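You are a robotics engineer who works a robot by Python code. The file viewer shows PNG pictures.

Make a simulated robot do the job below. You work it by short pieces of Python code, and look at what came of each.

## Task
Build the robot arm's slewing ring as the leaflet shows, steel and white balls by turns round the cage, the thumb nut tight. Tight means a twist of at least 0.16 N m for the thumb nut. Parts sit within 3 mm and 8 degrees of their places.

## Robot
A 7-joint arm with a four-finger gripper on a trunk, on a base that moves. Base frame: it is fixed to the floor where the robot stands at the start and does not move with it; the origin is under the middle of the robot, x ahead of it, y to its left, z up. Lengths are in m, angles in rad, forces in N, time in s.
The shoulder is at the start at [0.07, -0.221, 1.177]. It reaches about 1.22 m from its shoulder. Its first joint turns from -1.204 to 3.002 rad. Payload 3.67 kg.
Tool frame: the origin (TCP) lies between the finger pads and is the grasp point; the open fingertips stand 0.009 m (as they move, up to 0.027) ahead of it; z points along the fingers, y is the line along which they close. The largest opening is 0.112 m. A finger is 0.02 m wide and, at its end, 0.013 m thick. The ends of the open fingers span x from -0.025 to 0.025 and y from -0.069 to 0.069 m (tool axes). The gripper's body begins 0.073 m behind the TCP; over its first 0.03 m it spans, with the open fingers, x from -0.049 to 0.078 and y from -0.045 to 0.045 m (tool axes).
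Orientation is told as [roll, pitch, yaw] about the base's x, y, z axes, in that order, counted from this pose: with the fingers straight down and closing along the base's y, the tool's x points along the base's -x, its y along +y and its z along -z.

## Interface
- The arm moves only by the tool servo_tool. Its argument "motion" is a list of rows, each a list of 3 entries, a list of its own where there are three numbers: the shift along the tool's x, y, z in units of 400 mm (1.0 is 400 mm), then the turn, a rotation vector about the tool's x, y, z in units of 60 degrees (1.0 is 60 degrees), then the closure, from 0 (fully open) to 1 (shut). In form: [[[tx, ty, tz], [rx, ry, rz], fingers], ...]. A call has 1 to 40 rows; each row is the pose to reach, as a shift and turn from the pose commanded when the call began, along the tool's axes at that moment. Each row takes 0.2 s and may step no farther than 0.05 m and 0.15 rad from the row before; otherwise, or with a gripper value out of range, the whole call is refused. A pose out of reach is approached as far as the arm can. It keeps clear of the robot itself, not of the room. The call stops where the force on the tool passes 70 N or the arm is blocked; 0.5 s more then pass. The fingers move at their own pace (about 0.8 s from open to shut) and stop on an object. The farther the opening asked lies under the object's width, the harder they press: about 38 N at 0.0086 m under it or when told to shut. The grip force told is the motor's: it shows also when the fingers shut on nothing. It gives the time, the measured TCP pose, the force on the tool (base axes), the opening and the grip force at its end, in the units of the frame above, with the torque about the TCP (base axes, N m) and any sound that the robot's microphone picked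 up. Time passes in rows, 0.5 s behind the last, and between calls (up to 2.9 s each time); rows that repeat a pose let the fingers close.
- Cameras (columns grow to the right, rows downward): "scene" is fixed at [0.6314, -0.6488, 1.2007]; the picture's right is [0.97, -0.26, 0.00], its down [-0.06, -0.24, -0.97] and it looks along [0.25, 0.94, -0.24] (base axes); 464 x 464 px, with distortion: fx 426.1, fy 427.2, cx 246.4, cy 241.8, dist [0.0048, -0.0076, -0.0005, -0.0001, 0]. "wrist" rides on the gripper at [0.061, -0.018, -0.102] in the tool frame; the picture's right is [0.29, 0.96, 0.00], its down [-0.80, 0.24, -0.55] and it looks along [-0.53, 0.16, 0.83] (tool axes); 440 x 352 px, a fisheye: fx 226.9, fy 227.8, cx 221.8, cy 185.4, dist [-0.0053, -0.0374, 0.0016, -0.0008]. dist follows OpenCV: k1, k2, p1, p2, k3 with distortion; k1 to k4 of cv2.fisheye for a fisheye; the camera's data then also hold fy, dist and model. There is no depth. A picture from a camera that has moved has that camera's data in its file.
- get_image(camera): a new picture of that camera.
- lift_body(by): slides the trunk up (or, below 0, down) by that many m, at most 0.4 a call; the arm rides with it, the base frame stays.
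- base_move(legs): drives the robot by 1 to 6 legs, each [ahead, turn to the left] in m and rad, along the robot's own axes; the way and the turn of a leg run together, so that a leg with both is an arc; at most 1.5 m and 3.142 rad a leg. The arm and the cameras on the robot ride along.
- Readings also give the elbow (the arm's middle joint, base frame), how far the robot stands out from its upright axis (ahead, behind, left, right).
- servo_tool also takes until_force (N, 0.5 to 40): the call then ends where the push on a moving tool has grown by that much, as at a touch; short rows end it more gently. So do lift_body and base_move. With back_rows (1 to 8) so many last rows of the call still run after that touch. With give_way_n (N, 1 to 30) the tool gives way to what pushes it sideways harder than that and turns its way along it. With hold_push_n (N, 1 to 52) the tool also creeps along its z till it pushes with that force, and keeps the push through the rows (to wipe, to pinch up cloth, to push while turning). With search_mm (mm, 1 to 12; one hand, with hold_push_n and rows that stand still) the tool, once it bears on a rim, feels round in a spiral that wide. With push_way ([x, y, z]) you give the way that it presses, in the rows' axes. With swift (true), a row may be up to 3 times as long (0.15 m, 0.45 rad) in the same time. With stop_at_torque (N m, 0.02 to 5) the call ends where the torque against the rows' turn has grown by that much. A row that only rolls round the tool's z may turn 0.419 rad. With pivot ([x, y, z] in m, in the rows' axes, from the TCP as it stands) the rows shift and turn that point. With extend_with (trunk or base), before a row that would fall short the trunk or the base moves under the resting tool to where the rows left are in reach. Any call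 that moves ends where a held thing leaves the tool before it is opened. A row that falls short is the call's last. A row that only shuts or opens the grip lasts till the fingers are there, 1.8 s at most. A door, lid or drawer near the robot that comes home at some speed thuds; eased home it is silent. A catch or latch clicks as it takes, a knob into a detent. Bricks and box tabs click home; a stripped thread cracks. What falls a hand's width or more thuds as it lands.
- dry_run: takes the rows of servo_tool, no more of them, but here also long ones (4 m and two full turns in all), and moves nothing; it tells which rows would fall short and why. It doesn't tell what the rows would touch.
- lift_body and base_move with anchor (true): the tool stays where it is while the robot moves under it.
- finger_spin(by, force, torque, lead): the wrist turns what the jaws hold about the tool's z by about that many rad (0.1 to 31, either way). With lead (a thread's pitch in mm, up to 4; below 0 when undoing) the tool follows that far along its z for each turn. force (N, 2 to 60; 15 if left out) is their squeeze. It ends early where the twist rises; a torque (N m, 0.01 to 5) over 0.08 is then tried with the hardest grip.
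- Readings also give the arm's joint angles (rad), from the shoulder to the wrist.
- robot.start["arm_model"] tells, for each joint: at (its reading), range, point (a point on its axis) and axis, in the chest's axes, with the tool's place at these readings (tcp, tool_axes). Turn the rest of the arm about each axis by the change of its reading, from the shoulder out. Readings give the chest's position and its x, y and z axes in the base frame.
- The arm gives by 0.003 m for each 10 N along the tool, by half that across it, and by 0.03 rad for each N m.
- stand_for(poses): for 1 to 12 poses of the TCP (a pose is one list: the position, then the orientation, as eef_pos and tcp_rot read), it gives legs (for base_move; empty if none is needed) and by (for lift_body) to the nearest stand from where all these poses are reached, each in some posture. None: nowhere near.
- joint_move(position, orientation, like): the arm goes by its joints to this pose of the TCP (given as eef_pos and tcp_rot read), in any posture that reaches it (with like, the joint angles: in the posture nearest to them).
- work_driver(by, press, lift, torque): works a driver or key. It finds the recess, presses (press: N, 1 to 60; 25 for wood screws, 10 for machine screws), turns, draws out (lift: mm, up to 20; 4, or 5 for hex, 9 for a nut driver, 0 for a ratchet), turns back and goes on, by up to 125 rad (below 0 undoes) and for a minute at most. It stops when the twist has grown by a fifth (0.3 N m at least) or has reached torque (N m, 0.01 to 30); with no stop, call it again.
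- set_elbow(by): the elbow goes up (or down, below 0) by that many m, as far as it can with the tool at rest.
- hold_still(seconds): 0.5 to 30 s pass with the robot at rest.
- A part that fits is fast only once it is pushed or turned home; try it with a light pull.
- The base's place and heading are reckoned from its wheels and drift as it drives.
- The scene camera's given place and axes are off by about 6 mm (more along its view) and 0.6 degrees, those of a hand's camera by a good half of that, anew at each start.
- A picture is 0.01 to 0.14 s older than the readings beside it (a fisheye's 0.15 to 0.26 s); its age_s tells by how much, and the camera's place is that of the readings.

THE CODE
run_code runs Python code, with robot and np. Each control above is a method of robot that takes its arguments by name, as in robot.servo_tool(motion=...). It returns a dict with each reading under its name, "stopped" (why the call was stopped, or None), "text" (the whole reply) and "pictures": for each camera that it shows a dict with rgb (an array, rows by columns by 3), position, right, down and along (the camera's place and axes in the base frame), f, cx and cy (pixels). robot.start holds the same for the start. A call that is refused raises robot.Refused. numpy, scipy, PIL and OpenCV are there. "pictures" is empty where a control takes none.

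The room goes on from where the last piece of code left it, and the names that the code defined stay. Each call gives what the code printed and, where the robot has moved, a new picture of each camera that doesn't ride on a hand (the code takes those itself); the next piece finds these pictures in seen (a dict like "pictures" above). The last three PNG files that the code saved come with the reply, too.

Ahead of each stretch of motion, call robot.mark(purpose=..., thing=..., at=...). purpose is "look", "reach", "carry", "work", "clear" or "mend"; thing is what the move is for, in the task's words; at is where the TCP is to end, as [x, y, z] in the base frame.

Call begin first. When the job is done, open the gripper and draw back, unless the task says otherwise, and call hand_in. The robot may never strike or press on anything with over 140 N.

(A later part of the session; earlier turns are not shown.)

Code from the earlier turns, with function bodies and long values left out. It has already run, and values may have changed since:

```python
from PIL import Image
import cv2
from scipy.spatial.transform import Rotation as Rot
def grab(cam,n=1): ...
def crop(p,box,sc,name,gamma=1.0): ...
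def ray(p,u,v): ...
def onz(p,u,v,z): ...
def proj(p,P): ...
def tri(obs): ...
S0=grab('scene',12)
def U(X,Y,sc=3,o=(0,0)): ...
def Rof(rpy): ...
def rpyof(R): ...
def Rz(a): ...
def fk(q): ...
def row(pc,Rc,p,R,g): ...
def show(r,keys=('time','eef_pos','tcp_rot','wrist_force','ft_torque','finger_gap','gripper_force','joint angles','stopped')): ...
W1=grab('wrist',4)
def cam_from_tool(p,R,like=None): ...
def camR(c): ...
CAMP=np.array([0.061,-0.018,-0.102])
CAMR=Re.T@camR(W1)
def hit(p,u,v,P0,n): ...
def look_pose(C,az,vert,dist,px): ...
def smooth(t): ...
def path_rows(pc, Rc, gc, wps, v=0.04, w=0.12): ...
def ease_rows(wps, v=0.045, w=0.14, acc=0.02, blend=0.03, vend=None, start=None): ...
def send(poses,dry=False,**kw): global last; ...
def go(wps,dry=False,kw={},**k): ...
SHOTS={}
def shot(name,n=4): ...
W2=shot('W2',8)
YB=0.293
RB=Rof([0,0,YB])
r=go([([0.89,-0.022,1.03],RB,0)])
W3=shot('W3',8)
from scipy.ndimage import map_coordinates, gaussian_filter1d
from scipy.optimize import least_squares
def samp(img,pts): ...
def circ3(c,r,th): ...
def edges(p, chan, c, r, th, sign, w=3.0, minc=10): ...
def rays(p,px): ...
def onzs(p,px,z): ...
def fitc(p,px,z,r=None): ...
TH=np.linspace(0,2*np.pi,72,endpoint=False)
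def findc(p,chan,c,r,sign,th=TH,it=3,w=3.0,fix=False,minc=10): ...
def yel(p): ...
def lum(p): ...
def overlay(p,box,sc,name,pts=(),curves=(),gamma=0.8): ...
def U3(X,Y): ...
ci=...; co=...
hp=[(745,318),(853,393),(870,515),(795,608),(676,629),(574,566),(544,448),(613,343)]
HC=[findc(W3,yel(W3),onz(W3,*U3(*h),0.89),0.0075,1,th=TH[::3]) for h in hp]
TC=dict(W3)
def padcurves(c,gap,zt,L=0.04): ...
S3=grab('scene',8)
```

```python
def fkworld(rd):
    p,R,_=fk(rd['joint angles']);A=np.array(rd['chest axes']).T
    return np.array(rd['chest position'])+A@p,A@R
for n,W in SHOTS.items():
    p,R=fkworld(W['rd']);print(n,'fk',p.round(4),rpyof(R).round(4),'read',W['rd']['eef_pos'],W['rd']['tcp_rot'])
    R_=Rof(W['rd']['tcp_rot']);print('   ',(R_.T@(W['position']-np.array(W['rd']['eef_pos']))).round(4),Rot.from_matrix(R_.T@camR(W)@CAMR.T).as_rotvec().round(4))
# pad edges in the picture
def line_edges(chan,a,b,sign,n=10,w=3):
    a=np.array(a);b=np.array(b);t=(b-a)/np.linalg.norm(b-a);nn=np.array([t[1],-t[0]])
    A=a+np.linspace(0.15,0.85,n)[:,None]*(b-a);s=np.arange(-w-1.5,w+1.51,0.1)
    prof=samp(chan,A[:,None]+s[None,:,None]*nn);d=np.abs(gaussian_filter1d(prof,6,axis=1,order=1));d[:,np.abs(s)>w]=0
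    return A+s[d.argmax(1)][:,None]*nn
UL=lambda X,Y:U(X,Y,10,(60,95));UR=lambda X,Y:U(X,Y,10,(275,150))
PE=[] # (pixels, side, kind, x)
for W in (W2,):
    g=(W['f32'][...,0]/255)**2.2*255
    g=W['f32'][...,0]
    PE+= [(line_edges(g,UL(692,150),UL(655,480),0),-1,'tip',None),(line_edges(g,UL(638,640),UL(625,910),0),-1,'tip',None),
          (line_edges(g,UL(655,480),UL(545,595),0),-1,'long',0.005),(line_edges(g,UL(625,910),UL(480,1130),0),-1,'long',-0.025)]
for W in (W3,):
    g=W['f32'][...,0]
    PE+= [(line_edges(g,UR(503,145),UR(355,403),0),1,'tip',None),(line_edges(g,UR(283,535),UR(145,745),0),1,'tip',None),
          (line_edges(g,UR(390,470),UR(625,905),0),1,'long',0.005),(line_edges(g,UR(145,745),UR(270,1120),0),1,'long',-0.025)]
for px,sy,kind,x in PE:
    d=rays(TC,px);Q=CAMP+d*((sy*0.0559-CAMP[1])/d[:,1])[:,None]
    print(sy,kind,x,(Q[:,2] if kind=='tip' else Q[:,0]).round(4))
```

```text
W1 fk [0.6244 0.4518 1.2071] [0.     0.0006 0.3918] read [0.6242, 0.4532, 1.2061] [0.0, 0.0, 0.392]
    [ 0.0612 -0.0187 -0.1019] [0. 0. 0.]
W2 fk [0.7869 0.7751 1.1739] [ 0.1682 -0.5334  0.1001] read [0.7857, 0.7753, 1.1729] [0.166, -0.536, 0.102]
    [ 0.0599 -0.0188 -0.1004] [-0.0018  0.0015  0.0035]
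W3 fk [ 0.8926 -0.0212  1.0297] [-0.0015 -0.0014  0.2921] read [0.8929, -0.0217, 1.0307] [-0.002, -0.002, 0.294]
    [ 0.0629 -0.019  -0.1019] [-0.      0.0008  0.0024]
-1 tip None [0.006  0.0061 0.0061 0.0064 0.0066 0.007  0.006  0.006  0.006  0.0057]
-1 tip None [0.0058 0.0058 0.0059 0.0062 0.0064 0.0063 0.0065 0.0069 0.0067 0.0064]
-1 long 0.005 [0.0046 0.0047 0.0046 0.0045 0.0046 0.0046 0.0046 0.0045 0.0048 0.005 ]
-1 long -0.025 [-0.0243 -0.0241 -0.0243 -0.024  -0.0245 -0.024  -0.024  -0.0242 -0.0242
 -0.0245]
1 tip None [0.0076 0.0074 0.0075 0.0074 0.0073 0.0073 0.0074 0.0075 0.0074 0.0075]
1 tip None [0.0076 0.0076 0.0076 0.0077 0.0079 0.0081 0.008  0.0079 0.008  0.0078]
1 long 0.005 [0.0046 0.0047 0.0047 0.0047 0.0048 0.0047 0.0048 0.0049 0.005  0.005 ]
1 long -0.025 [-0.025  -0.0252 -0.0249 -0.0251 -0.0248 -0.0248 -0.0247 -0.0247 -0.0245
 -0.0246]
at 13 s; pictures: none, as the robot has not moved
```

```python
def sphere_pts(p,c,r,th):
    o=np.array(p['position']);d=np.array(c)-o;D=np.linalg.norm(d);d/=D
    e1=np.cross(d,[0,0.1,1.]);e1/=np.linalg.norm(e1);e2=np.cross(d,e1)
    return np.array(c)-d*r*r/D+r*np.sqrt(1-(r/D)**2)*(np.cos(th)[:,None]*e1+np.sin(th)[:,None]*e2)
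def find_sphere(p,chan,px0,ang,sign,w=2.5,minc=3,th=TH[::2],it=3,fixang=False):
    # returns centre pixel and angular radius
    o,d=ray(p,*px0)
    for i in range(it):
        c=o+d*0.2;r=0.2*np.sin(ang);a=proj(p,sphere_pts(p,c,r,th));n=proj(p,sphere_pts(p,c,r*1.05,th))-a;n/=np.linalg.norm(n,axis=1)[:,None]
        s=np.arange(-w-1.5,w+1.51,0.1);prof=samp(chan,a[:,None]+s[None,:,None]*n[:,None]);dd=gaussian_filter1d(prof,6,axis=1,order=1)*10
        dd=np.abs(dd) if sign==0 else dd*sign;dd[:,np.abs(s)>w]=-1e9;k=dd.argmax(1);ok=(dd[np.arange(len(k)),k]>minc)&(np.abs(s[k])<w-0.15)
        px=(a+s[k][:,None]*n)[ok];D=rays(p,px);e1=np.cross(d,[0,0.1,1.]);e1/=np.linalg.norm(e1);e2=np.cross(d,e1)
        def res(x):
            q=d+x[0]*e1+x[1]*e2;q/=np.linalg.norm(q);return (np.arccos(np.clip(D@q,-1,1))-(ang if fixang else x[2]))*p['f']
        so=least_squares(res,[0,0,ang],loss='soft_l1',f_scale=0.3);x=so.x;d=d+x[0]*e1+x[1]*e2;d/=np.linalg.norm(d)
        if not fixang: ang=x[2]
        w=min(w,1.8)
    return proj(p,o+d*0.2)[0],ang,px,np.median(np.abs(so.fun))
OBS=[] # (shot, point name, pixel, sigma)
def ob(s,n,px,sg=0.5): OBS.append((s,n,np.array(px,float),sg))
sp=[(385,443),(298,328),(413,232),(650,206),(884,264),(992,372),(893,480),(632,513)]
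wp=[(165,188),(206,222),(218,316),(191,412),(141,445),(100,405),(90,315),None]
for i in range(8):
    ob('W3',f'h{i}',proj(W3,HC[i][0])[0],0.25)
    ob('S',f'h{i}',U(*sp[i],14,(255,300)),0.4)
    if wp[i]: ob('W1',f'h{i}',U(*wp[i],9,(0,50)),0.7)
b3=[(392,305),(371,424),(350,538),(337,642),(327,736),(321,822),(316,900),(314,969)]
bs=[(585,470),(678,437),(768,406),(852,377),(930,347),(1005,318),(1078,292),(1148,266)]
pts3=[];ptsS=[]
for i in range(8):
    q=U3(*b3[i]);D=np.linalg.norm(onz(W3,*q,0.88)-W3['position'])
    c,a,px,e=find_sphere(W3,lum(W3),q,0.0075/D,-1,w=1.8);ob('W3',f'b{i}',c,0.3 if i>3 else 0.5);pts3.append(px)
    q=U(*bs[i],6,(228,275));D2=np.linalg.norm(onz(S0,*q,0.88)-S0['position'])
    c2,a2,px2,e2=find_sphere(S0,lum(S0),q,0.0075/D2,-1,w=1.5);ob('S',f'b{i}',q,0.5);ptsS.append(px2)
    print(i,c.round(2),round(a*D,4),round(e,2),'|',np.round(q,2),c2.round(2),round(a2*D2,4))
ob('W3','hub',U3(654,910),0.7)
ob('W3','nut',U3(696,1090),0.5);ob('S','nut',U(815,96,6,(228,275)),0.5);ob('W1','nut',U(233,960,9,(0,50)),0.6)
ob('W3','brg',U3(457,1036),0.6);ob('S','brg',U(1046,199,6,(228,275)),0.5);ob('W1','brg',U(104,905,9,(0,50)),0.7)
ob('W3','yplug',U3(957,966),0.7);ob('S','yplug',U(940,876),0.7);ob('W0','yplug',U(438,738),0.7)
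for n,a,b,c in [('bp0',(675,766),(469,507),(776,720)),('bp1',(712,776),(409,502),(729,733)),('kp0',(717,741),(503,600),(814,767)),('kp1',(757,735),(492,640),(809,794)),('rp0',(359,688),(1057,549),(1205,582))]:
    ob('S',n,U(*a),0.7);ob('W1',n,U(*b),0.7)
ob('S','tip',U(558,290,12,(120,205)),0.7);ob('W1','tip',U(610,420),0.7)
ob('S','far',U(228,668),0.8);ob('W1','far',U(1223,538),0.7)
# leaflet features
U2=lambda X,Y:(369-((X+.5)/5-.5),259-((Y+.5)/5-.5));US=lambda X,Y:U(X,Y,12,(160,140))
ob('W2','l9',U2(1019,1069),0.4);ob('S','l9',US(641,983),0.4);ob('W1','l9',U(714,717),0.4)
ob('W2','l6',U2(1067,783),0.5);ob('S','l6',US(795,664),0.5);ob('W1','l6',U(695,826),0.6)
ob('W2','l8',U2(602,935),0.5);ob('S','l8',US(485,794),0.6);ob('W1','l8',U(839,783),0.6)
ob('W2','l7',U2(228,921),0.5);ob('S','l7',US(260,808),0.5)
ob('W2','l7i',U2(372,877),0.5);ob('S','l7i',US(378,745),0.5);ob('W1','l7i',U(902,802),0.6)
ob('W2','l5',U2(614,738),0.6);ob('S','l5',US(577,602),0.5)
ob('W2','l5i',U2(812,669),0.5);ob('S','l5i',US(705,538),0.5)
ob('W2','l2i',U2(838,363),0.5);ob('S','l2i',US(832,266),0.6)
overlay(W3,(110,50,160,230),7,'a.png',pts=pts3,gamma=0.6)
overlay(S0,(315,310,430,365),12,'b.png',pts=ptsS,gamma=0.6)
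crop(W1,(150,70,270,180),11,'c.png',0.8)
```

```text
0 [146.77  67.53] 0.0079 0.06 | [325.08 352.92] [325.54 353.24] 0.0067
1 [141.71  93.77] 0.0077 0.06 | [340.58 347.42] [339.18 346.16] 0.0041
2 [135.92 117.46] 0.0052 0.3 | [355.58 342.25] [354.32 341.18] 0.0044
3 [132.85 140.98] 0.0054 0.24 | [369.58 337.42] [369.81 337.16] 0.0064
4 [132.47 163.27] 0.0074 0.1 | [382.58 332.42] [382.76 333.05] 0.0085
5 [131.04 182.5 ] 0.0072 0.11 | [395.08 327.58] [395.62 328.31] 0.0085
6 [130.09 199.72] 0.0071 0.11 | [407.25 323.25] [407.53 323.56] 0.0078
7 [129.42 215.04] 0.0071 0.11 | [418.92 318.92] [419.2 319.6] 0.008
at 13 s; pictures: a.png, b.png, c.png
```

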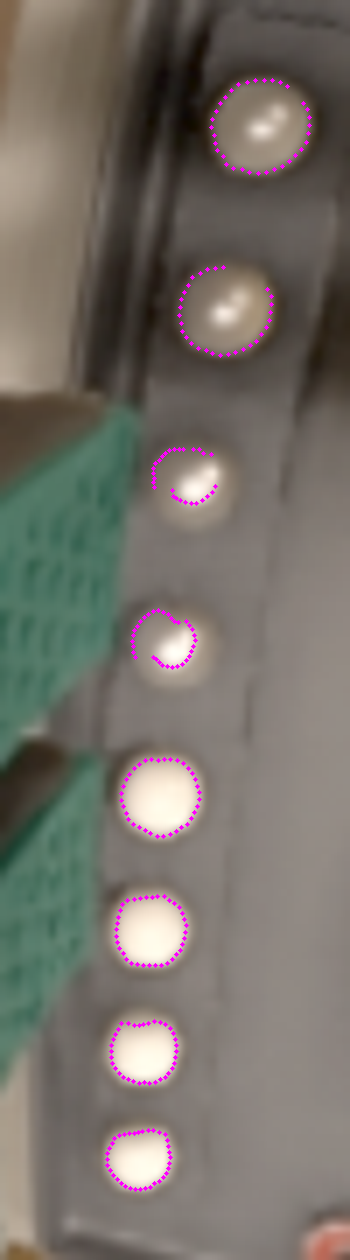

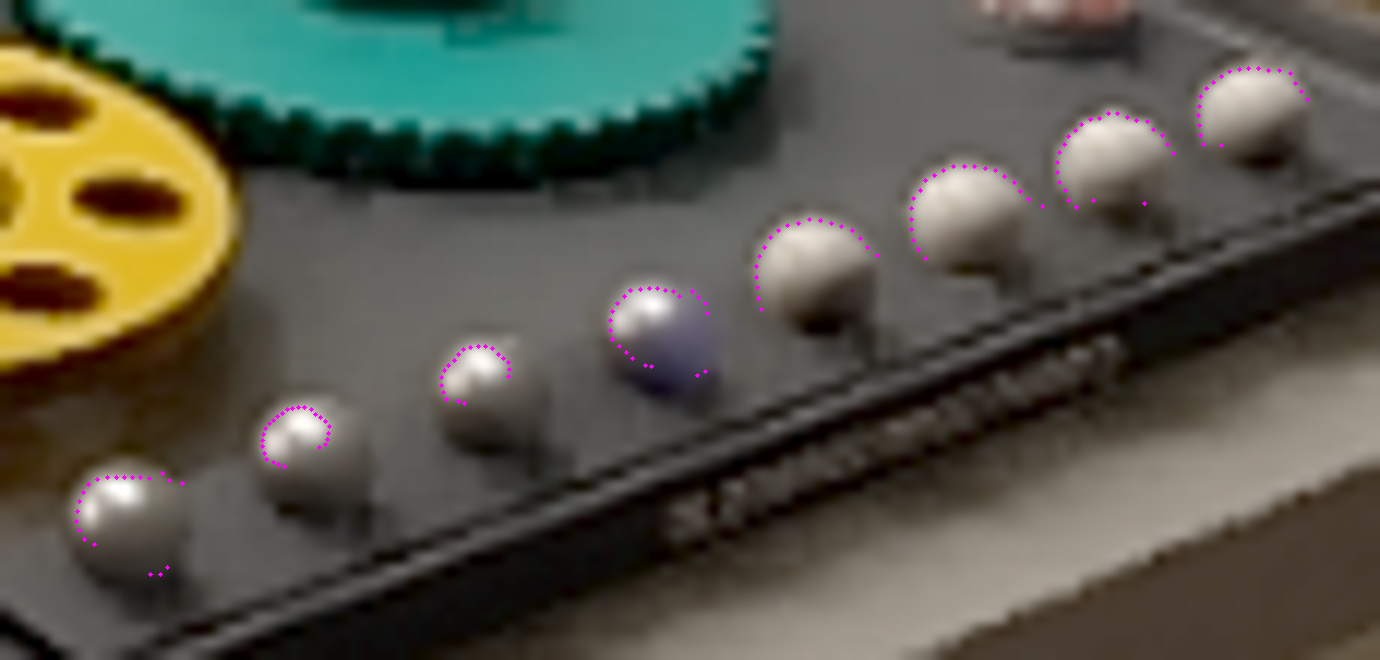

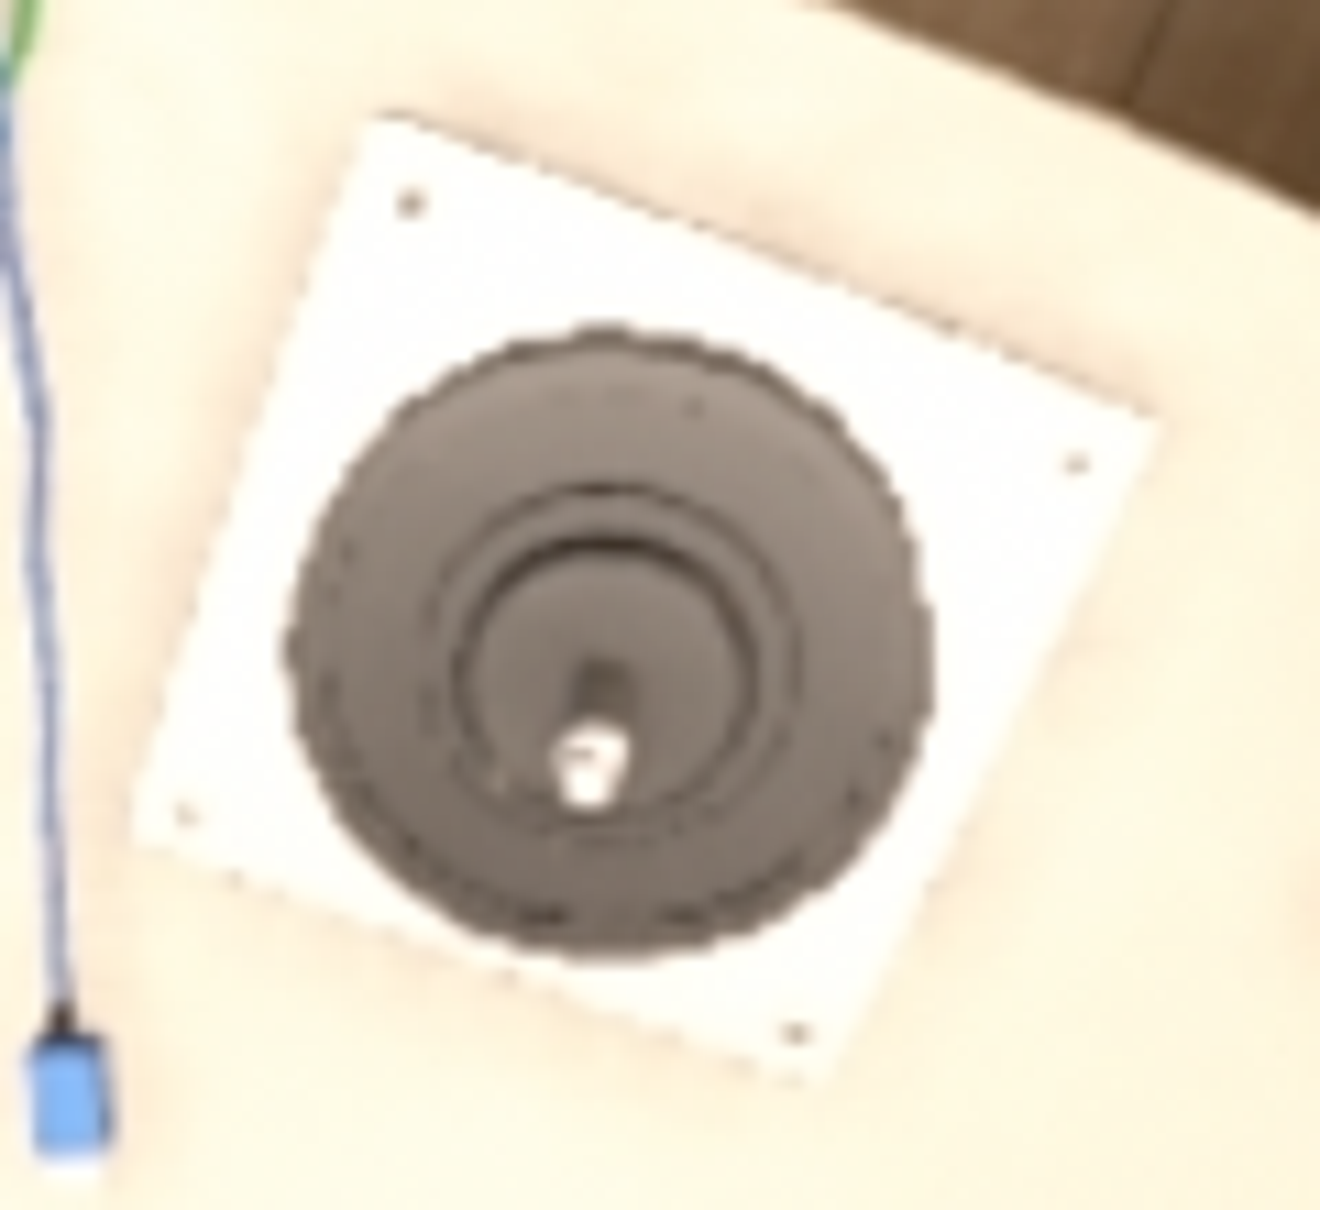

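```python
OBS=[o for o in OBS if o[0]!='W0' and o[1]!='hub' and not(o[0]=='W3' and o[1] in('b2','b3'))]
ob('W3','b2',U(192,484,7,(110,50)),0.5);ob('W3','b3',U(173,647,7,(110,50)),0.5)
U1c=lambda X,Y:U(X,Y,11,(150,70));USc=lambda X,Y:U(X,Y,12,(120,205))
OBS=[o for o in OBS if o[1]!='tip']
ob('W1','tip',U1c(588,785),0.6);ob('S','tip',USc(557,288),0.6)
ob('W1','s0',U1c(411,202),0.4);ob('S','s0',USc(402,712),0.5)
ob('W1','s1',U1c(1076,463),0.4);ob('S','s1',USc(213,568),0.5)
ob('W1','s2',U1c(186,814),0.4);ob('S','s2',USc(940,620),0.5)
TOBS=[('W3',[0.025,0.056,0.009],U(155,975,10,(255,140)),1.0),('W3',[0.005,0.056,0.009],U(248,965,10,(255,140)),1.0),('W3',[-0.025,0.056,0.009],U(380,948,10,(255,140)),1.0),
      ('W3',[0.025,-0.069,0.009],U(640,1148,10,(255,140)),1.0),('W3',[-0.025,-0.069,0.009],U(888,1105,10,(255,140)),1.0)]
CAMP0=np.array([0.0612,-0.0184,-0.1017]);CAMR0=CAMR@np.eye(3)
CAMR0=Rot.from_rotvec([-0.0003,0.0005,0.001]).as_matrix()@CAMR
def pose_est(W):
    rd=W['rd'];p1,R1=np.array(rd['eef_pos']),Rof(rd['tcp_rot']);p2,R2=fkworld(rd)
    R3=Rot.from_matrix(camR(W)@CAMR0.T).as_matrix();p3=W['position']-R3@CAMP0
    return (p1+p2+p3)/3,Rot.from_matrix(np.array([R1,R2,R3])).mean().as_matrix()
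def mkcam(like,pos,M):
    c={k:like[k] for k in('f','fy','cx','cy','dist','model','rgb','f32')};c['position']=pos;c['right'],c['down'],c['along']=M.T;return c
rv=lambda x:Rot.from_rotvec(x).as_matrix()
def BA(extra=None,verbose=True):
    global MP,MR,SC,PT,POSE
    sh=sorted({o[0] for o in OBS}-{'S'});names=sorted({o[1] for o in OBS})
    P0={s:pose_est(SHOTS[s]) for s in sh}
    def unpack(x):
        mp=CAMP0+x[:3];mr=rv(x[3:6])@CAMR0
        sc=mkcam(S0,S0['position']+x[6:9],rv(x[9:12])@camR(S0))
        po={s:(P0[s][0]+x[13+6*i:16+6*i],rv(x[16+6*i:19+6*i])@P0[s][1]) for i,s in enumerate(sh)}
        cams={s:mkcam(SHOTS[s],p+R@mp,R@mr) for s,(p,R) in po.items()};cams['S']=sc
        k=13+6*len(sh);pt={n:x[k+3*i:k+3*i+3] for i,n in enumerate(names)}
        return mp,mr,sc,po,cams,pt
    x0=np.zeros(13+6*len(sh)+3*len(names));_,_,_,_,cams,_=unpack(x0);k=13+6*len(sh)
    for i,n in enumerate(names): x0[k+3*i:k+3*i+3]=tri([(cams[o[0]],*o[2]) for o in OBS if o[1]==n])[0]
    by={s:[o for o in OBS if o[0]==s] for s in sh+['S']}
    def res(x):
        mp,mr,sc,po,cams,pt=unpack(x);r=[]
        for s,os_ in by.items():
            r.append(((proj(cams[s],np.array([pt[o[1]] for o in os_]))-np.array([o[2] for o in os_]))/np.array([o[3] for o in os_])[:,None]).ravel())
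        r+=[x[:3]/0.002,x[3:6]/0.004,x[6:9]/0.008,x[9:12]/0.012,[x[12]/0.0008]]
        for i in range(len(sh)): r+=[x[13+6*i:16+6*i]/0.0006,x[16+6*i:19+6*i]/0.001]
        for s,P,px,sg in TOBS: r.append((proj(sc,po[s][0]+po[s][1]@np.array(P))[0]-px)/sg)
        tc=mkcam(W3,mp,mr)
        for (px,sy,kind,xx),d0 in zip(PE,PED):
            d=d0@mr.T;Q=mp+d*((sy*0.0559-mp[1])/d[:,1])[:,None]
            r.append([(Q[:,2].mean()-0.0085-x[12])/0.0005 if kind=='tip' else (Q[:,0].mean()-xx)/0.0004])
        for grp in SAMEZ:
            z=np.array([pt[n][2] for n in grp if n in pt]);r.append((z-z.mean())/0.0002)
        return np.concatenate(r)
    so=least_squares(res,x0,loss='soft_l1',f_scale=1.5,x_scale=0.001)
    MP,MR,SC,POSE,cams,PT=unpack(so.x)
    cov=np.linalg.inv(so.jac.T@so.jac);sd=np.sqrt(np.diag(cov))
    if verbose:
        print('cost',so.cost,len(so.fun),'mount',so.x[:6].round(4),'sd',sd[:6].round(4),'tipz',round(so.x[12],4),'scene',so.x[6:12].round(4))
        for i,s in enumerate(sh): print(s,so.x[13+6*i:19+6*i].round(4))
        for i,n in enumerate(names): print(n,PT[n].round(4),sd[k+3*i:k+3*i+3].round(4),[(o[0],(proj(cams[o[0]],PT[n])[0]-o[2]).round(1).tolist()) for o in OBS if o[1]==n])
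    return cams
PED=[rays(TC,px)@CAMR for px,_,_,_ in PE]
SAMEZ=[[f'h{i}' for i in range(8)],[f'b{i}' for i in range(8)],['s0','s1','s2']]
CAMS=BA()
```

```text
cost 25.163341147004083 242 mount [ 0.0005 -0.0002  0.0014 -0.008  -0.006   0.0005] sd [0.0004 0.0004 0.0008 0.0027 0.0034 0.0018] tipz -0.0002 scene [-0.0067 -0.     -0.0005 -0.0107 -0.001  -0.0083]
W1 [ 0.0016  0.0005  0.0006  0.001  -0.0016 -0.0001]
W2 [-0.0013 -0.0001 -0.0007 -0.0002  0.0007  0.0001]
W3 [-0.     -0.0003  0.0001  0.      0.0004 -0.0003]
b0 [ 0.8963 -0.1195  0.8741] [0.001  0.001  0.0014] [('W3', [0.1, -0.1]), ('S', [0.1, -0.0])]
b1 [ 0.9271 -0.11    0.8741] [0.001  0.001  0.0014] [('W3', [0.0, -0.1]), ('S', [0.1, -0.1])]
b2 [ 0.9581 -0.1013  0.8741] [0.0011 0.001  0.0014] [('S', [0.1, -0.1]), ('W3', [0.1, -0.1])]
b3 [ 0.9888 -0.0918  0.8741] [0.0012 0.0011 0.0014] [('S', [0.0, -0.3]), ('W3', [-0.1, -0.1])]
b4 [ 1.0193 -0.0818  0.8741] [0.0013 0.001  0.0014] [('W3', [0.0, -0.0]), ('S', [0.1, -0.2])]
b5 [ 1.0501 -0.0722  0.8741] [0.0014 0.001  0.0014] [('W3', [0.1, -0.1]), ('S', [0.2, -0.0])]
b6 [ 1.081  -0.0627  0.8741] [0.0016 0.001  0.0014] [('W3', [0.1, -0.1]), ('S', [0.3, -0.1])]
b7 [ 1.1121 -0.0533  0.8741] [0.0018 0.0011 0.0014] [('W3', [0.1, -0.1]), ('S', [0.4, 0.0])]
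bp0 [0.8679 0.4565 0.865 ] [0.0022 0.002  0.0024] [('S', [-0.4, 0.3]), ('W1', [-0.2, 0.4])]
bp1 [0.8932 0.4148 0.8662] [0.002  0.002  0.0022] [('S', [-0.2, 0.1]), ('W1', [-0.1, 0.2])]
brg [1.1167 0.0051 0.8701] [0.002  0.0015 0.0019] [('W3', [-0.4, 0.4]), ('S', [-0.3, 0.3]), ('W1', [0.1, 0.1])]
far [0.4223 1.048  0.8591] [0.0034 0.0094 0.0052] [('S', [-0.4, -0.1]), ('W1', [-0.3, 0.2])]
h0 [ 0.855  -0.0419  0.8779] [0.0009 0.0008 0.0013] [('W3', [-0.0, 0.0]), ('S', [-0.0, 0.0]), ('W1', [0.0, -0.1])]
h1 [ 0.8556 -0.0097  0.8779] [0.0009 0.0009 0.0013] [('W3', [0.0, -0.0]), ('S', [0.1, -0.0]), ('W1', [0.2, 0.1])]
h2 [0.8789 0.0126 0.8779] [0.0009 0.0009 0.0013] [('W3', [0.0, -0.0]), ('S', [0.0, 0.1]), ('W1', [0.1, 0.3])]
h3 [0.9109 0.012  0.8779] [0.0009 0.001  0.0013] [('W3', [-0.0, 0.0]), ('S', [-0.1, 0.2]), ('W1', [0.1, -0.0])]
h4 [ 0.9333 -0.0114  0.8779] [0.001  0.0009 0.0013] [('W3', [-0.0, 0.0]), ('S', [-0.0, -0.0]), ('W1', [0.2, 0.0])]
h5 [ 0.9324 -0.0437  0.8779] [0.001  0.0009 0.0013] [('W3', [-0.0, 0.0]), ('S', [-0.2, 0.2]), ('W1', [0.1, -0.1])]
h6 [ 0.9095 -0.0657  0.8778] [0.0009 0.0008 0.0013] [('W3', [-0.0, -0.0]), ('S', [-0.0, -0.1]), ('W1', [0.1, 0.3])]
h7 [ 0.8771 -0.065   0.8778] [0.0009 0.0008 0.0013] [('W3', [-0.0, -0.0]), ('S', [0.1, -0.3])]
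kp0 [0.926  0.5244 0.867 ] [0.0024 0.0023 0.0025] [('S', [-0.2, 0.2]), ('W1', [-0.1, 0.2])]
kp1 [0.9716 0.5398 0.8661] [0.0026 0.0024 0.0026] [('S', [-0.2, 0.1]), ('W1', [-0.1, 0.2])]
l2i [0.9707 0.8304 1.0925] [0.003  0.0015 0.0018] [('W2', [0.0, -0.1]), ('S', [0.1, -0.3])]
l5 [0.9006 0.8698 0.991 ] [0.0025 0.002  0.0025] [('W2', [0.0, -0.1]), ('S', [0.2, -0.1])]
l5i [0.9292 0.8188 1.0152] [0.0025 0.0014 0.0021] [('W2', [0.0, -0.0]), ('S', [0.1, -0.1])]
l6 [0.9379 0.7401 0.9891] [0.002  0.0012 0.0019] [('W2', [0.0, -0.2]), ('S', [0.0, 0.0]), ('W1', [-0.1, 0.4])]
l7 [0.8169 0.9865 0.9117] [0.0024 0.0032 0.0033] [('W2', [0.0, -0.0]), ('S', [0.1, -0.0])]
l7i [0.8487 0.936  0.9388] [0.0023 0.0026 0.0029] [('W2', [0.1, -0.2]), ('S', [0.2, -0.0]), ('W1', [-0.1, 0.4])]
l8 [0.869  0.8604 0.9345] [0.0023 0.0018 0.0028] [('W2', [0.1, -0.2]), ('S', [-0.0, 0.2]), ('W1', [-0.3, 0.9])]
l9 [0.8912 0.7268 0.9035] [0.0018 0.0012 0.0019] [('W2', [-0.1, -0.2]), ('S', [0.4, 0.0]), ('W1', [0.2, 0.1])]
nut [1.0825 0.0895 0.8773] [0.0018 0.0016 0.0017] [('W3', [-0.2, 0.0]), ('S', [-0.3, 0.1]), ('W1', [-0.0, 0.3])]
rp0 [0.5834 0.8694 0.8634] [0.0024 0.0057 0.0041] [('S', [-0.4, 0.1]), ('W1', [-0.3, 0.2])]
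s0 [0.6723 0.4081 0.8716] [0.0013 0.0012 0.0015] [('W1', [-0.0, -0.0]), ('S', [-0.1, -0.2])]
s1 [0.6366 0.5296 0.8717] [0.0014 0.0013 0.0015] [('W1', [-0.1, 0.0]), ('S', [-0.2, -0.1])]
s2 [0.7941 0.4424 0.8717] [0.0016 0.0013 0.0015] [('W1', [0.2, -0.2]), ('S', [0.6, 0.1])]
tip [0.7149 0.486  0.9429] [0.0015 0.0014 0.0021] [('W1', [-0.0, 0.0]), ('S', [-0.0, 0.0])]
yplug [0.9909 0.1399 0.8649] [0.0023 0.0033 0.003 ] [('W3', [-0.4, 0.3]), ('S', [-0.7, 0.2])]
at 13 s; pictures: none, as the robot has not moved
```

```python
cc=np.mean([PT[f'h{i}'] for i in range(8)],0);print(cc,np.mean([np.linalg.norm(PT[f'h{i}']-cc) for i in range(8)]))
rowdir=PT['b7']-PT['b0'];print('row',np.arctan2(rowdir[1],rowdir[0]),np.linalg.norm(rowdir)/7)
def calcam(W,pose=None):
    p,R=pose or pose_est(W);return mkcam(W,p+R@MP,R@MR)
c3=CAMS['W3']
print(findc(c3,yel(c3),cc,0.056,-1)[:3],findc(c3,yel(c3),cc,0.026,1)[:3])
for s in POSE:
    c=SHOTS[s]['cmd'];print(s,(POSE[s][0]-c['p']).round(4),Rot.from_matrix(POSE[s][1]@c['R'].T).as_rotvec().round(4))
uu=np.array([np.cos(YB),np.sin(YB),0]);vv=np.array([-np.sin(YB),np.cos(YB),0])
OFF=POSE['W3'][0]-SHOTS['W3']['cmd']['p']
tg=cc+0.038*uu+[0,0,0.026]
robot.mark(purpose='reach',thing='cage',at=list(map(float,cc+0.038*uu+[0,0,0.004])))
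r=go([(tg-OFF,RB,0)]);show(r)
W4=shot('W4',8);S4=grab('scene',6)
crop(W4,(60,0,380,280),4.5,'a.png',0.8)
crop(S4,(235,230,395,370),9,'b.png',0.55)
```

```text
[ 0.89409481 -0.02659495  0.87785716] 0.042028261887013946
row 0.2976572719677487 0.03225209607815358
(array([ 0.89425612, -0.02658734,  0.87785716]), np.float64(0.056496158320983945), np.float64(0.10973324464635947)) (array([ 0.89383668, -0.02687878,  0.87785716]), np.float64(0.025768999317618235), np.float64(0.11959411764548081))
W1 [ 0.0017 -0.0001  0.001 ] [ 0.0009 -0.0016  0.0002]
W2 [ 0.0006 -0.0008 -0.0005] [ 0.0005 -0.0013 -0.0015]
W3 [ 0.0023 -0.0002  0.0005] [-0.0013 -0.0018 -0.0004]
{'time': 15.0, 'eef_pos': [0.9294, -0.0145, 0.901], 'tcp_rot': [-0.002, -0.002, 0.294], 'wrist_force': [0.5, 0.3, -0.1], 'ft_torque': [0.01, 0.01, 0.03], 'finger_gap': 0.1118, 'gripper_force': 0.0, 'joint angles': [2.0, 1.134, 0.948, 2.178, -1.555, -1.285, 1.086], 'stopped': None}
W4 cmd [ 0.9282 -0.0154  0.9034] [0.    0.    0.293] | read [0.9294, -0.0145, 0.901] [-0.002, -0.002, 0.294] | cam [ 0.9282 -0.015   0.9019] [-2.000e-04 -1.900e-03  2.919e-01]
at 15 s; pictures: scene, a.png, b.png
```

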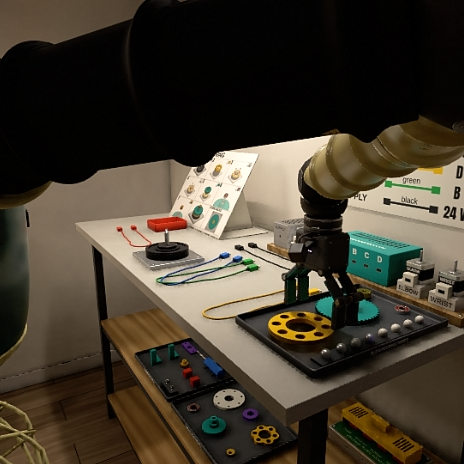

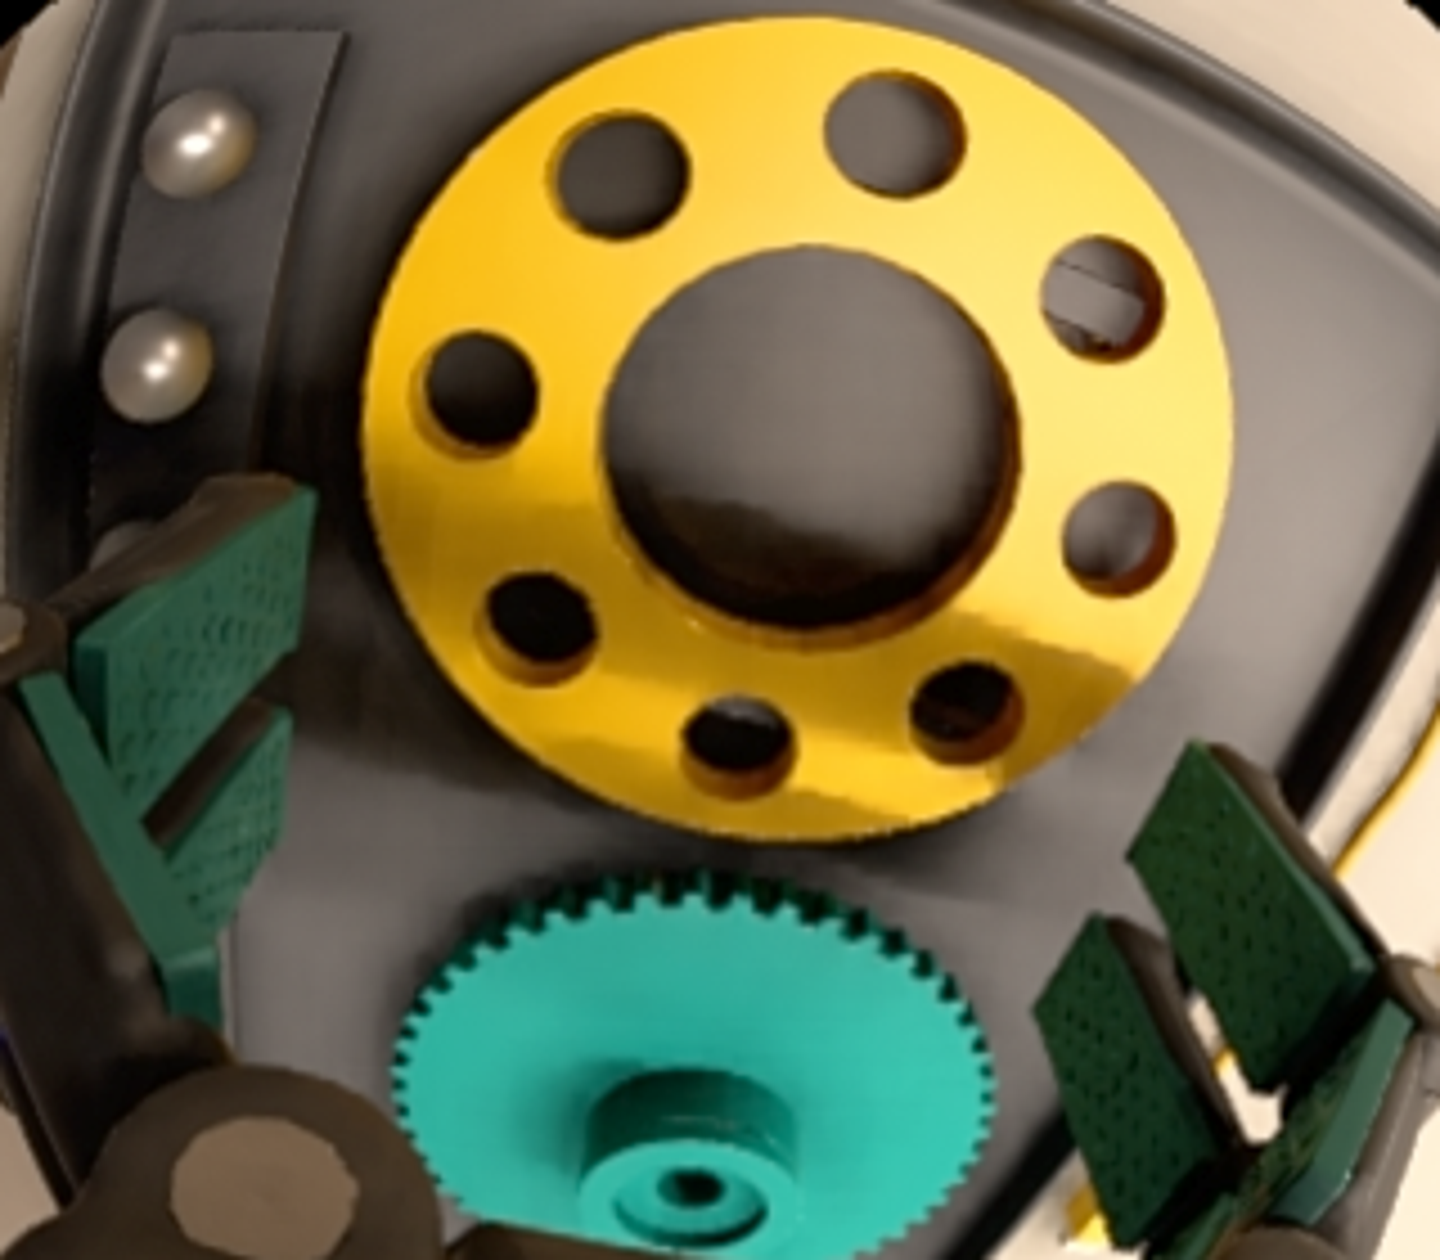

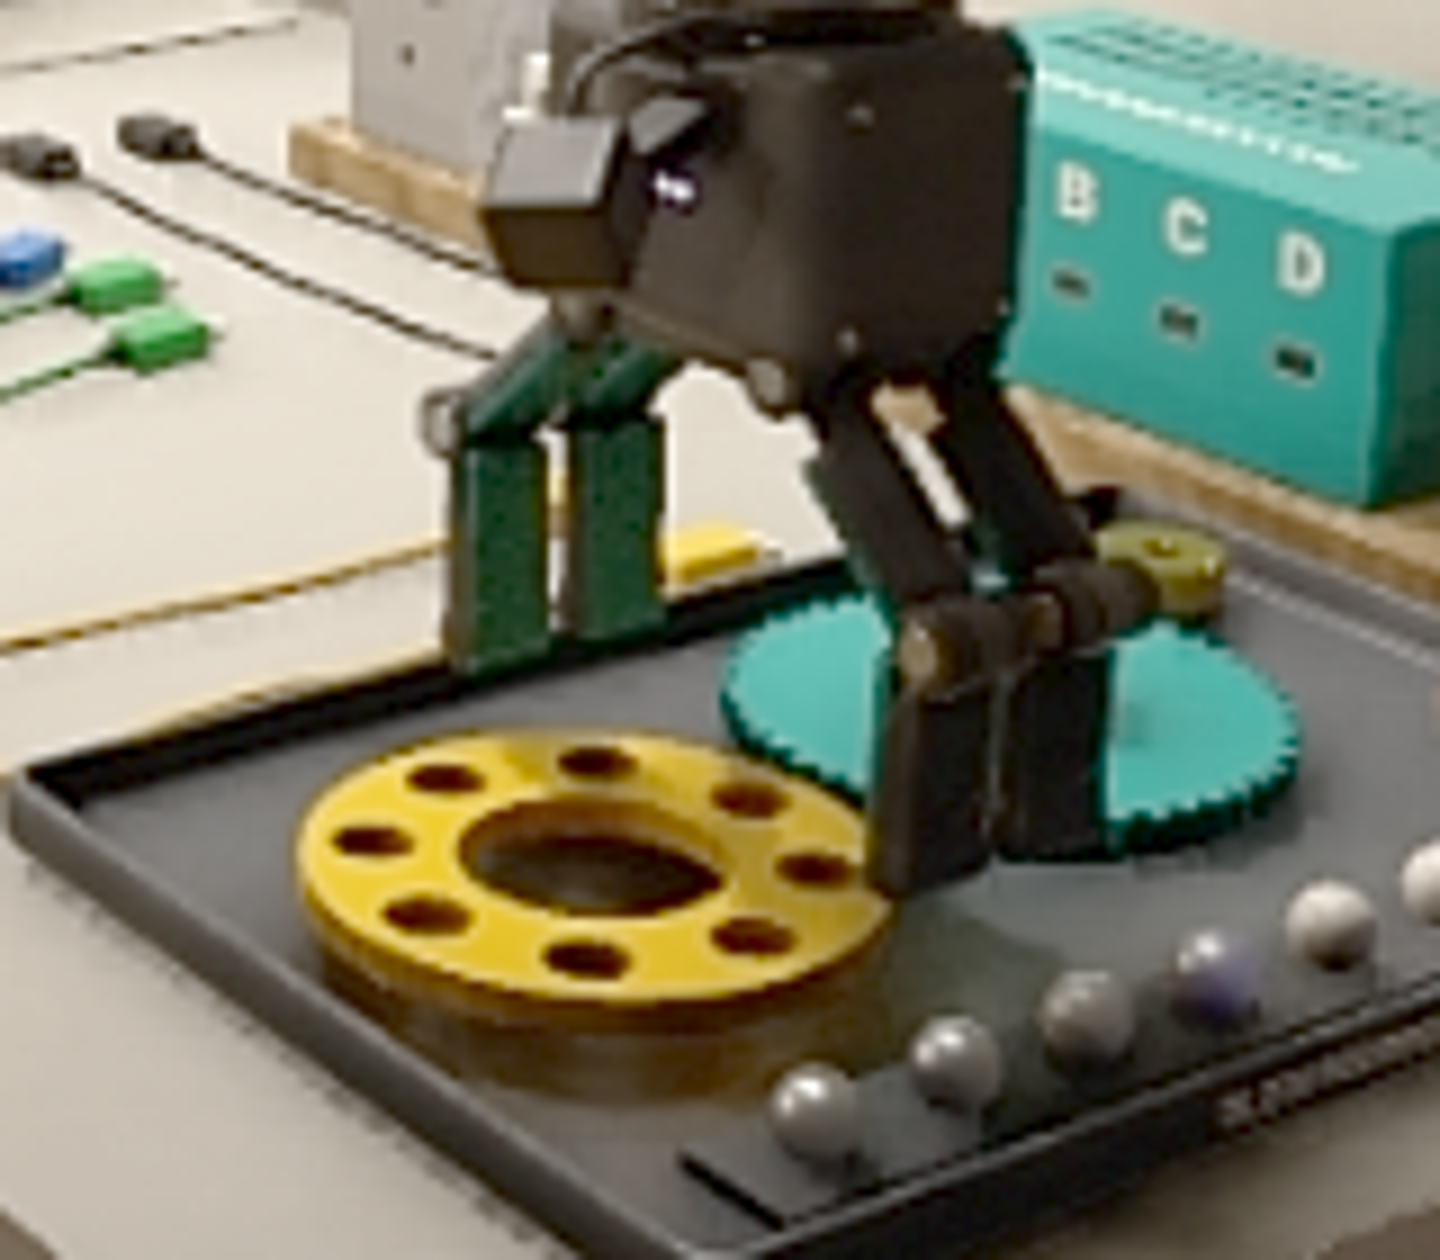

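```python
def red(p): return p['f32'][...,0]
def redlin(p): return (p['f32'][...,0]/255)**2.2*255
def cage_edges(c,cen,ang0,rp=0.042,rh=0.0083,ri=0.0265,ro=0.056,chan=None,w=2.5,mask=None,skip=()):
    chan=red(c) if chan is None else chan;E=[]
    o=np.array(c['position'])
    def sil(c0,r,inner):
        th=np.linspace(0,2*np.pi,72 if r>0.02 else 36,endpoint=False);P=circ3(c0,r,th);nrm=np.stack([np.cos(th),np.sin(th)],1)
        s=((P[:,:2]-o[:2])*nrm).sum(1)
        return th[s<0.002] if inner else th[s>-0.002]
    E.append(('o',edges(c,chan,cen,ro,sil(cen,ro,False),-1,w)))
    E.append(('i',edges(c,chan,cen,ri,sil(cen,ri,True),1,w)))
    for k in range(8):
        if k in skip: continue
        hc=cen+rp*np.array([np.cos(ang0-k*np.pi/4),np.sin(ang0-k*np.pi/4),0]);E.append((k,edges(c,chan,hc,rh,sil(hc,rh,True),1,w)))
    return E
c4=calcam(W4);a0=np.arctan2(*(PT['h0']-cc)[[1,0]]);print(a0)
def fit_cage(views,x0,fix={}):
    keys=['x','y','z','a','rp','rh','ri','ro','bias'];free=[k for k in keys if k not in fix]
    def res(x):
        d=dict(zip(free,x));d.update(fix);r=[]
        for c,E in views:
            for k,px in E:
                if len(px)==0: continue
                Q=onzs(c,px,d['z']);sc=np.linalg.norm(Q-c['position'],axis=1)/c['f'];cen=np.array([d['x'],d['y']])
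                if k=='o': e=np.linalg.norm(Q[:,:2]-cen,axis=1)-d['ro']-d['bias']*sc
                elif k=='i': e=np.linalg.norm(Q[:,:2]-cen,axis=1)-d['ri']+d['bias']*sc
                else: e=np.linalg.norm(Q[:,:2]-cen-d['rp']*np.array([np.cos(d['a']-k*np.pi/4),np.sin(d['a']-k*np.pi/4)]),axis=1)-d['rh']+d['bias']*sc
                r.append(e/sc)
        return np.concatenate(r)
    so=least_squares(res,[x0[k] for k in free],loss='soft_l1',f_scale=0.2,x_scale=[1 if k=='bias' else 0.001 for k in free])
    d=dict(zip(free,map(float,so.x)));d.update(fix);d['err']=float(np.median(np.abs(so.fun)));return d
x0=dict(x=cc[0],y=cc[1],z=cc[2],a=a0,rp=0.042,rh=0.0083,ri=0.0265,ro=0.056,bias=0)
E3=cage_edges(c3,cc,a0);E4=cage_edges(c4,cc,a0,w=4)
rd=lambda d:{k:round(v,4) for k,v in d.items()}
d3=fit_cage([(c3,E3)],x0,dict(rp=0.042,bias=0));print(rd(d3))
d4=fit_cage([(c4,E4)],x0,dict(rp=0.042,bias=0));print(rd(d4))
print(rd(fit_cage([(c3,E3),(c4,E4)],x0)))
print(pose_est(W4)[0],rpyof(pose_est(W4)[1]),fkworld(W4['rd'])[0])
overlay(c4,(130,0,345,200),6,'a.png',pts=[e[1] for e in E4 if len(e[1])])
```

```text
-2.768447314966948
{'x': 0.894, 'y': -0.0267, 'z': 0.879, 'a': -2.77, 'rh': 0.008, 'ri': 0.0261, 'ro': 0.0563, 'rp': 0.042, 'bias': 0, 'err': 0.0776}
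{'x': 0.8926, 'y': -0.026, 'z': 0.8788, 'a': -2.7695, 'rh': 0.0083, 'ri': 0.0264, 'ro': 0.056, 'rp': 0.042, 'bias': 0, 'err': 0.1095}
{'x': 0.8921, 'y': -0.0269, 'z': 0.8828, 'a': -2.7698, 'rp': 0.0408, 'rh': 0.009, 'ri': 0.0264, 'ro': 0.0533, 'bias': 1.6409, 'err': 0.2511}
[ 0.92869202 -0.01467112  0.90182925] [-0.00168316 -0.00155833  0.29322301] [ 0.92834296 -0.01502444  0.90224671]
at 15 s; pictures: a.png
```

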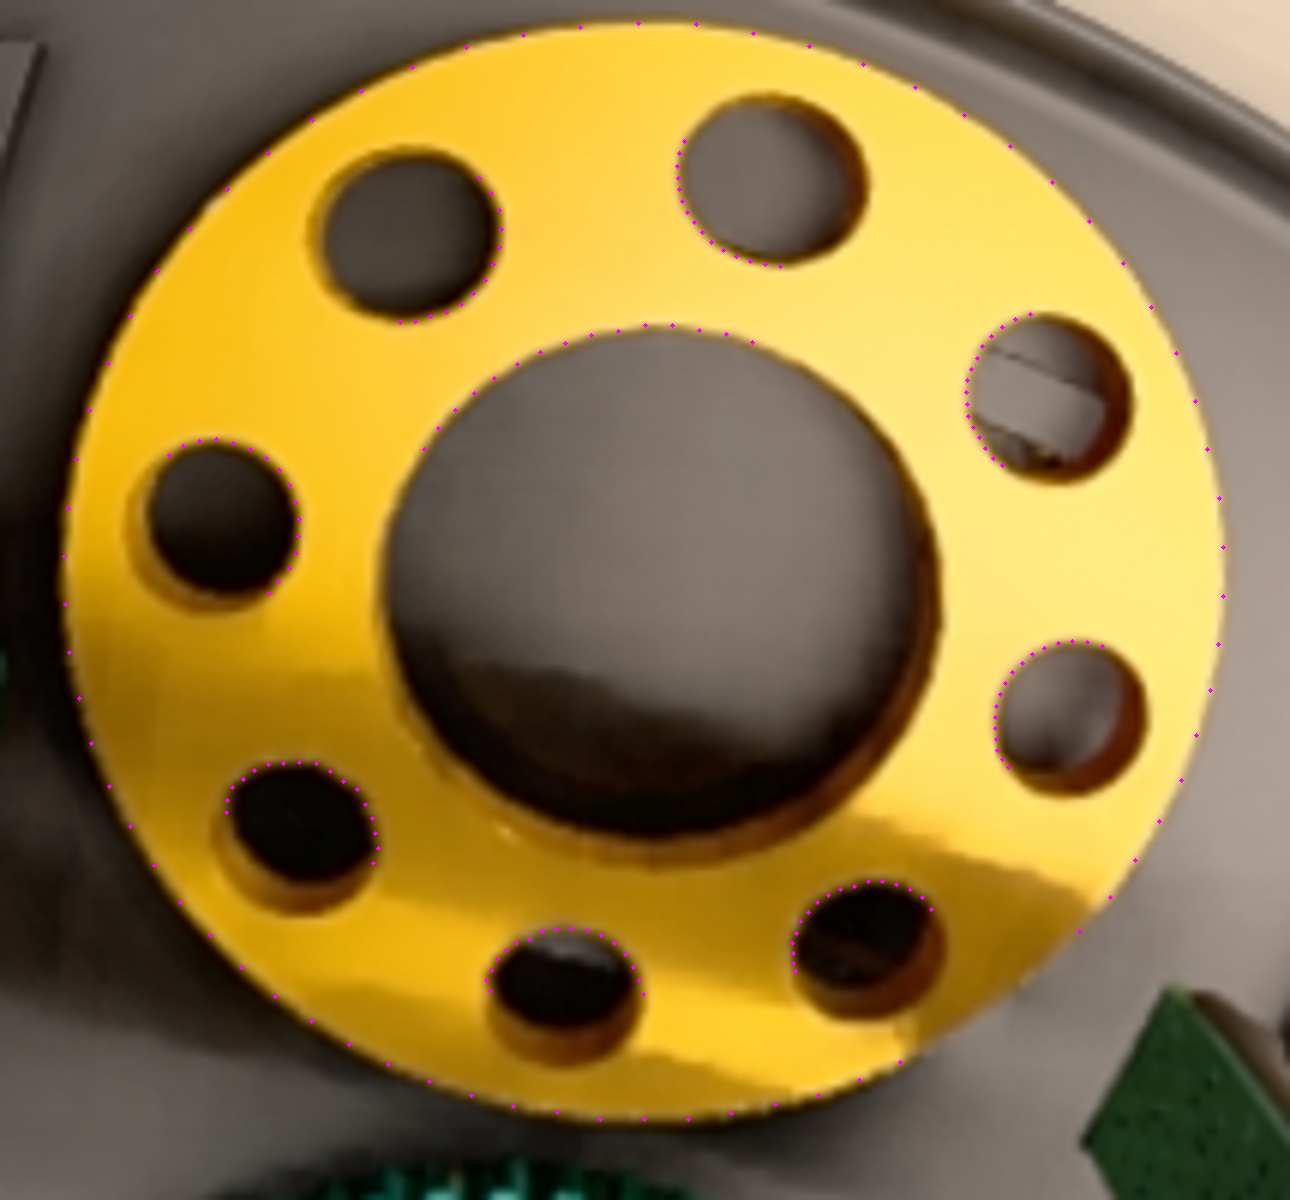

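```python
p4,R4=pose_est(W4)
cen4=np.array([d4['x'],d4['y'],d4['z']]);print('cage in tool',R4.T@(cen4-p4))
T2=np.linspace(0,2*np.pi,60)
overlay(c4,(150,90,300,190),9,'a.png',curves=[proj(c4,circ3(cen4-[0,0,h],0.0265,T2)) for h in (0,0.006)]+[proj(c4,circ3(cen4+0.042*np.array([np.cos(a0-k*np.pi/4),np.sin(a0-k*np.pi/4),0])-[0,0,h],0.0085,T2)) for h in (0,0.006) for k in (3,4,5)])
c1=CAMS['W1']
ax=(PT['s1']+PT['s2'])/2;print('plate centre',ax,'tip',PT['tip'])
c,r_,e,px=findc(c1,red(c1),ax+[0,0,0.02],0.056,1,th=np.linspace(-1.0,1.8,40),w=3);print(c,r_,e)
c,r_,e,px=findc(c1,red(c1),ax,0.056,1,th=np.linspace(2.4,4.6,40),w=3);print(c,r_,e)
A0=np.array([0.7152,0.486,0])
prof=[(0.056,0.8717),(0.056,0.891),(0.052,0.891),(0.032,0.891),(0.025,0.899),(0.005,0.899),(0.005,0.93),(0.004,0.943)]
overlay(SC,(135,220,200,270),20,'b.png',curves=[proj(SC,circ3(A0+[0,0,z],r_,T2)) for r_,z in prof],gamma=0.5)
overlay(c1,(170,92,242,164),18,'c.png',curves=[proj(c1,circ3(A0+[0,0,z],r_,T2)) for r_,z in prof],gamma=0.8)
```

```text
cage in tool [ 0.03781337 -0.00035756  0.02298717]
plate centre [0.71534702 0.485992   0.87166793] tip [0.71490424 0.48599731 0.94289675]
[0.7147989  0.48566402 0.89166793] 0.057252988333229664 0.3035515318389956
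[0.714166   0.48522112 0.87166793] 0.05696456408652048 0.33093998931940305
at 15 s; pictures: a.png, b.png, c.png
```

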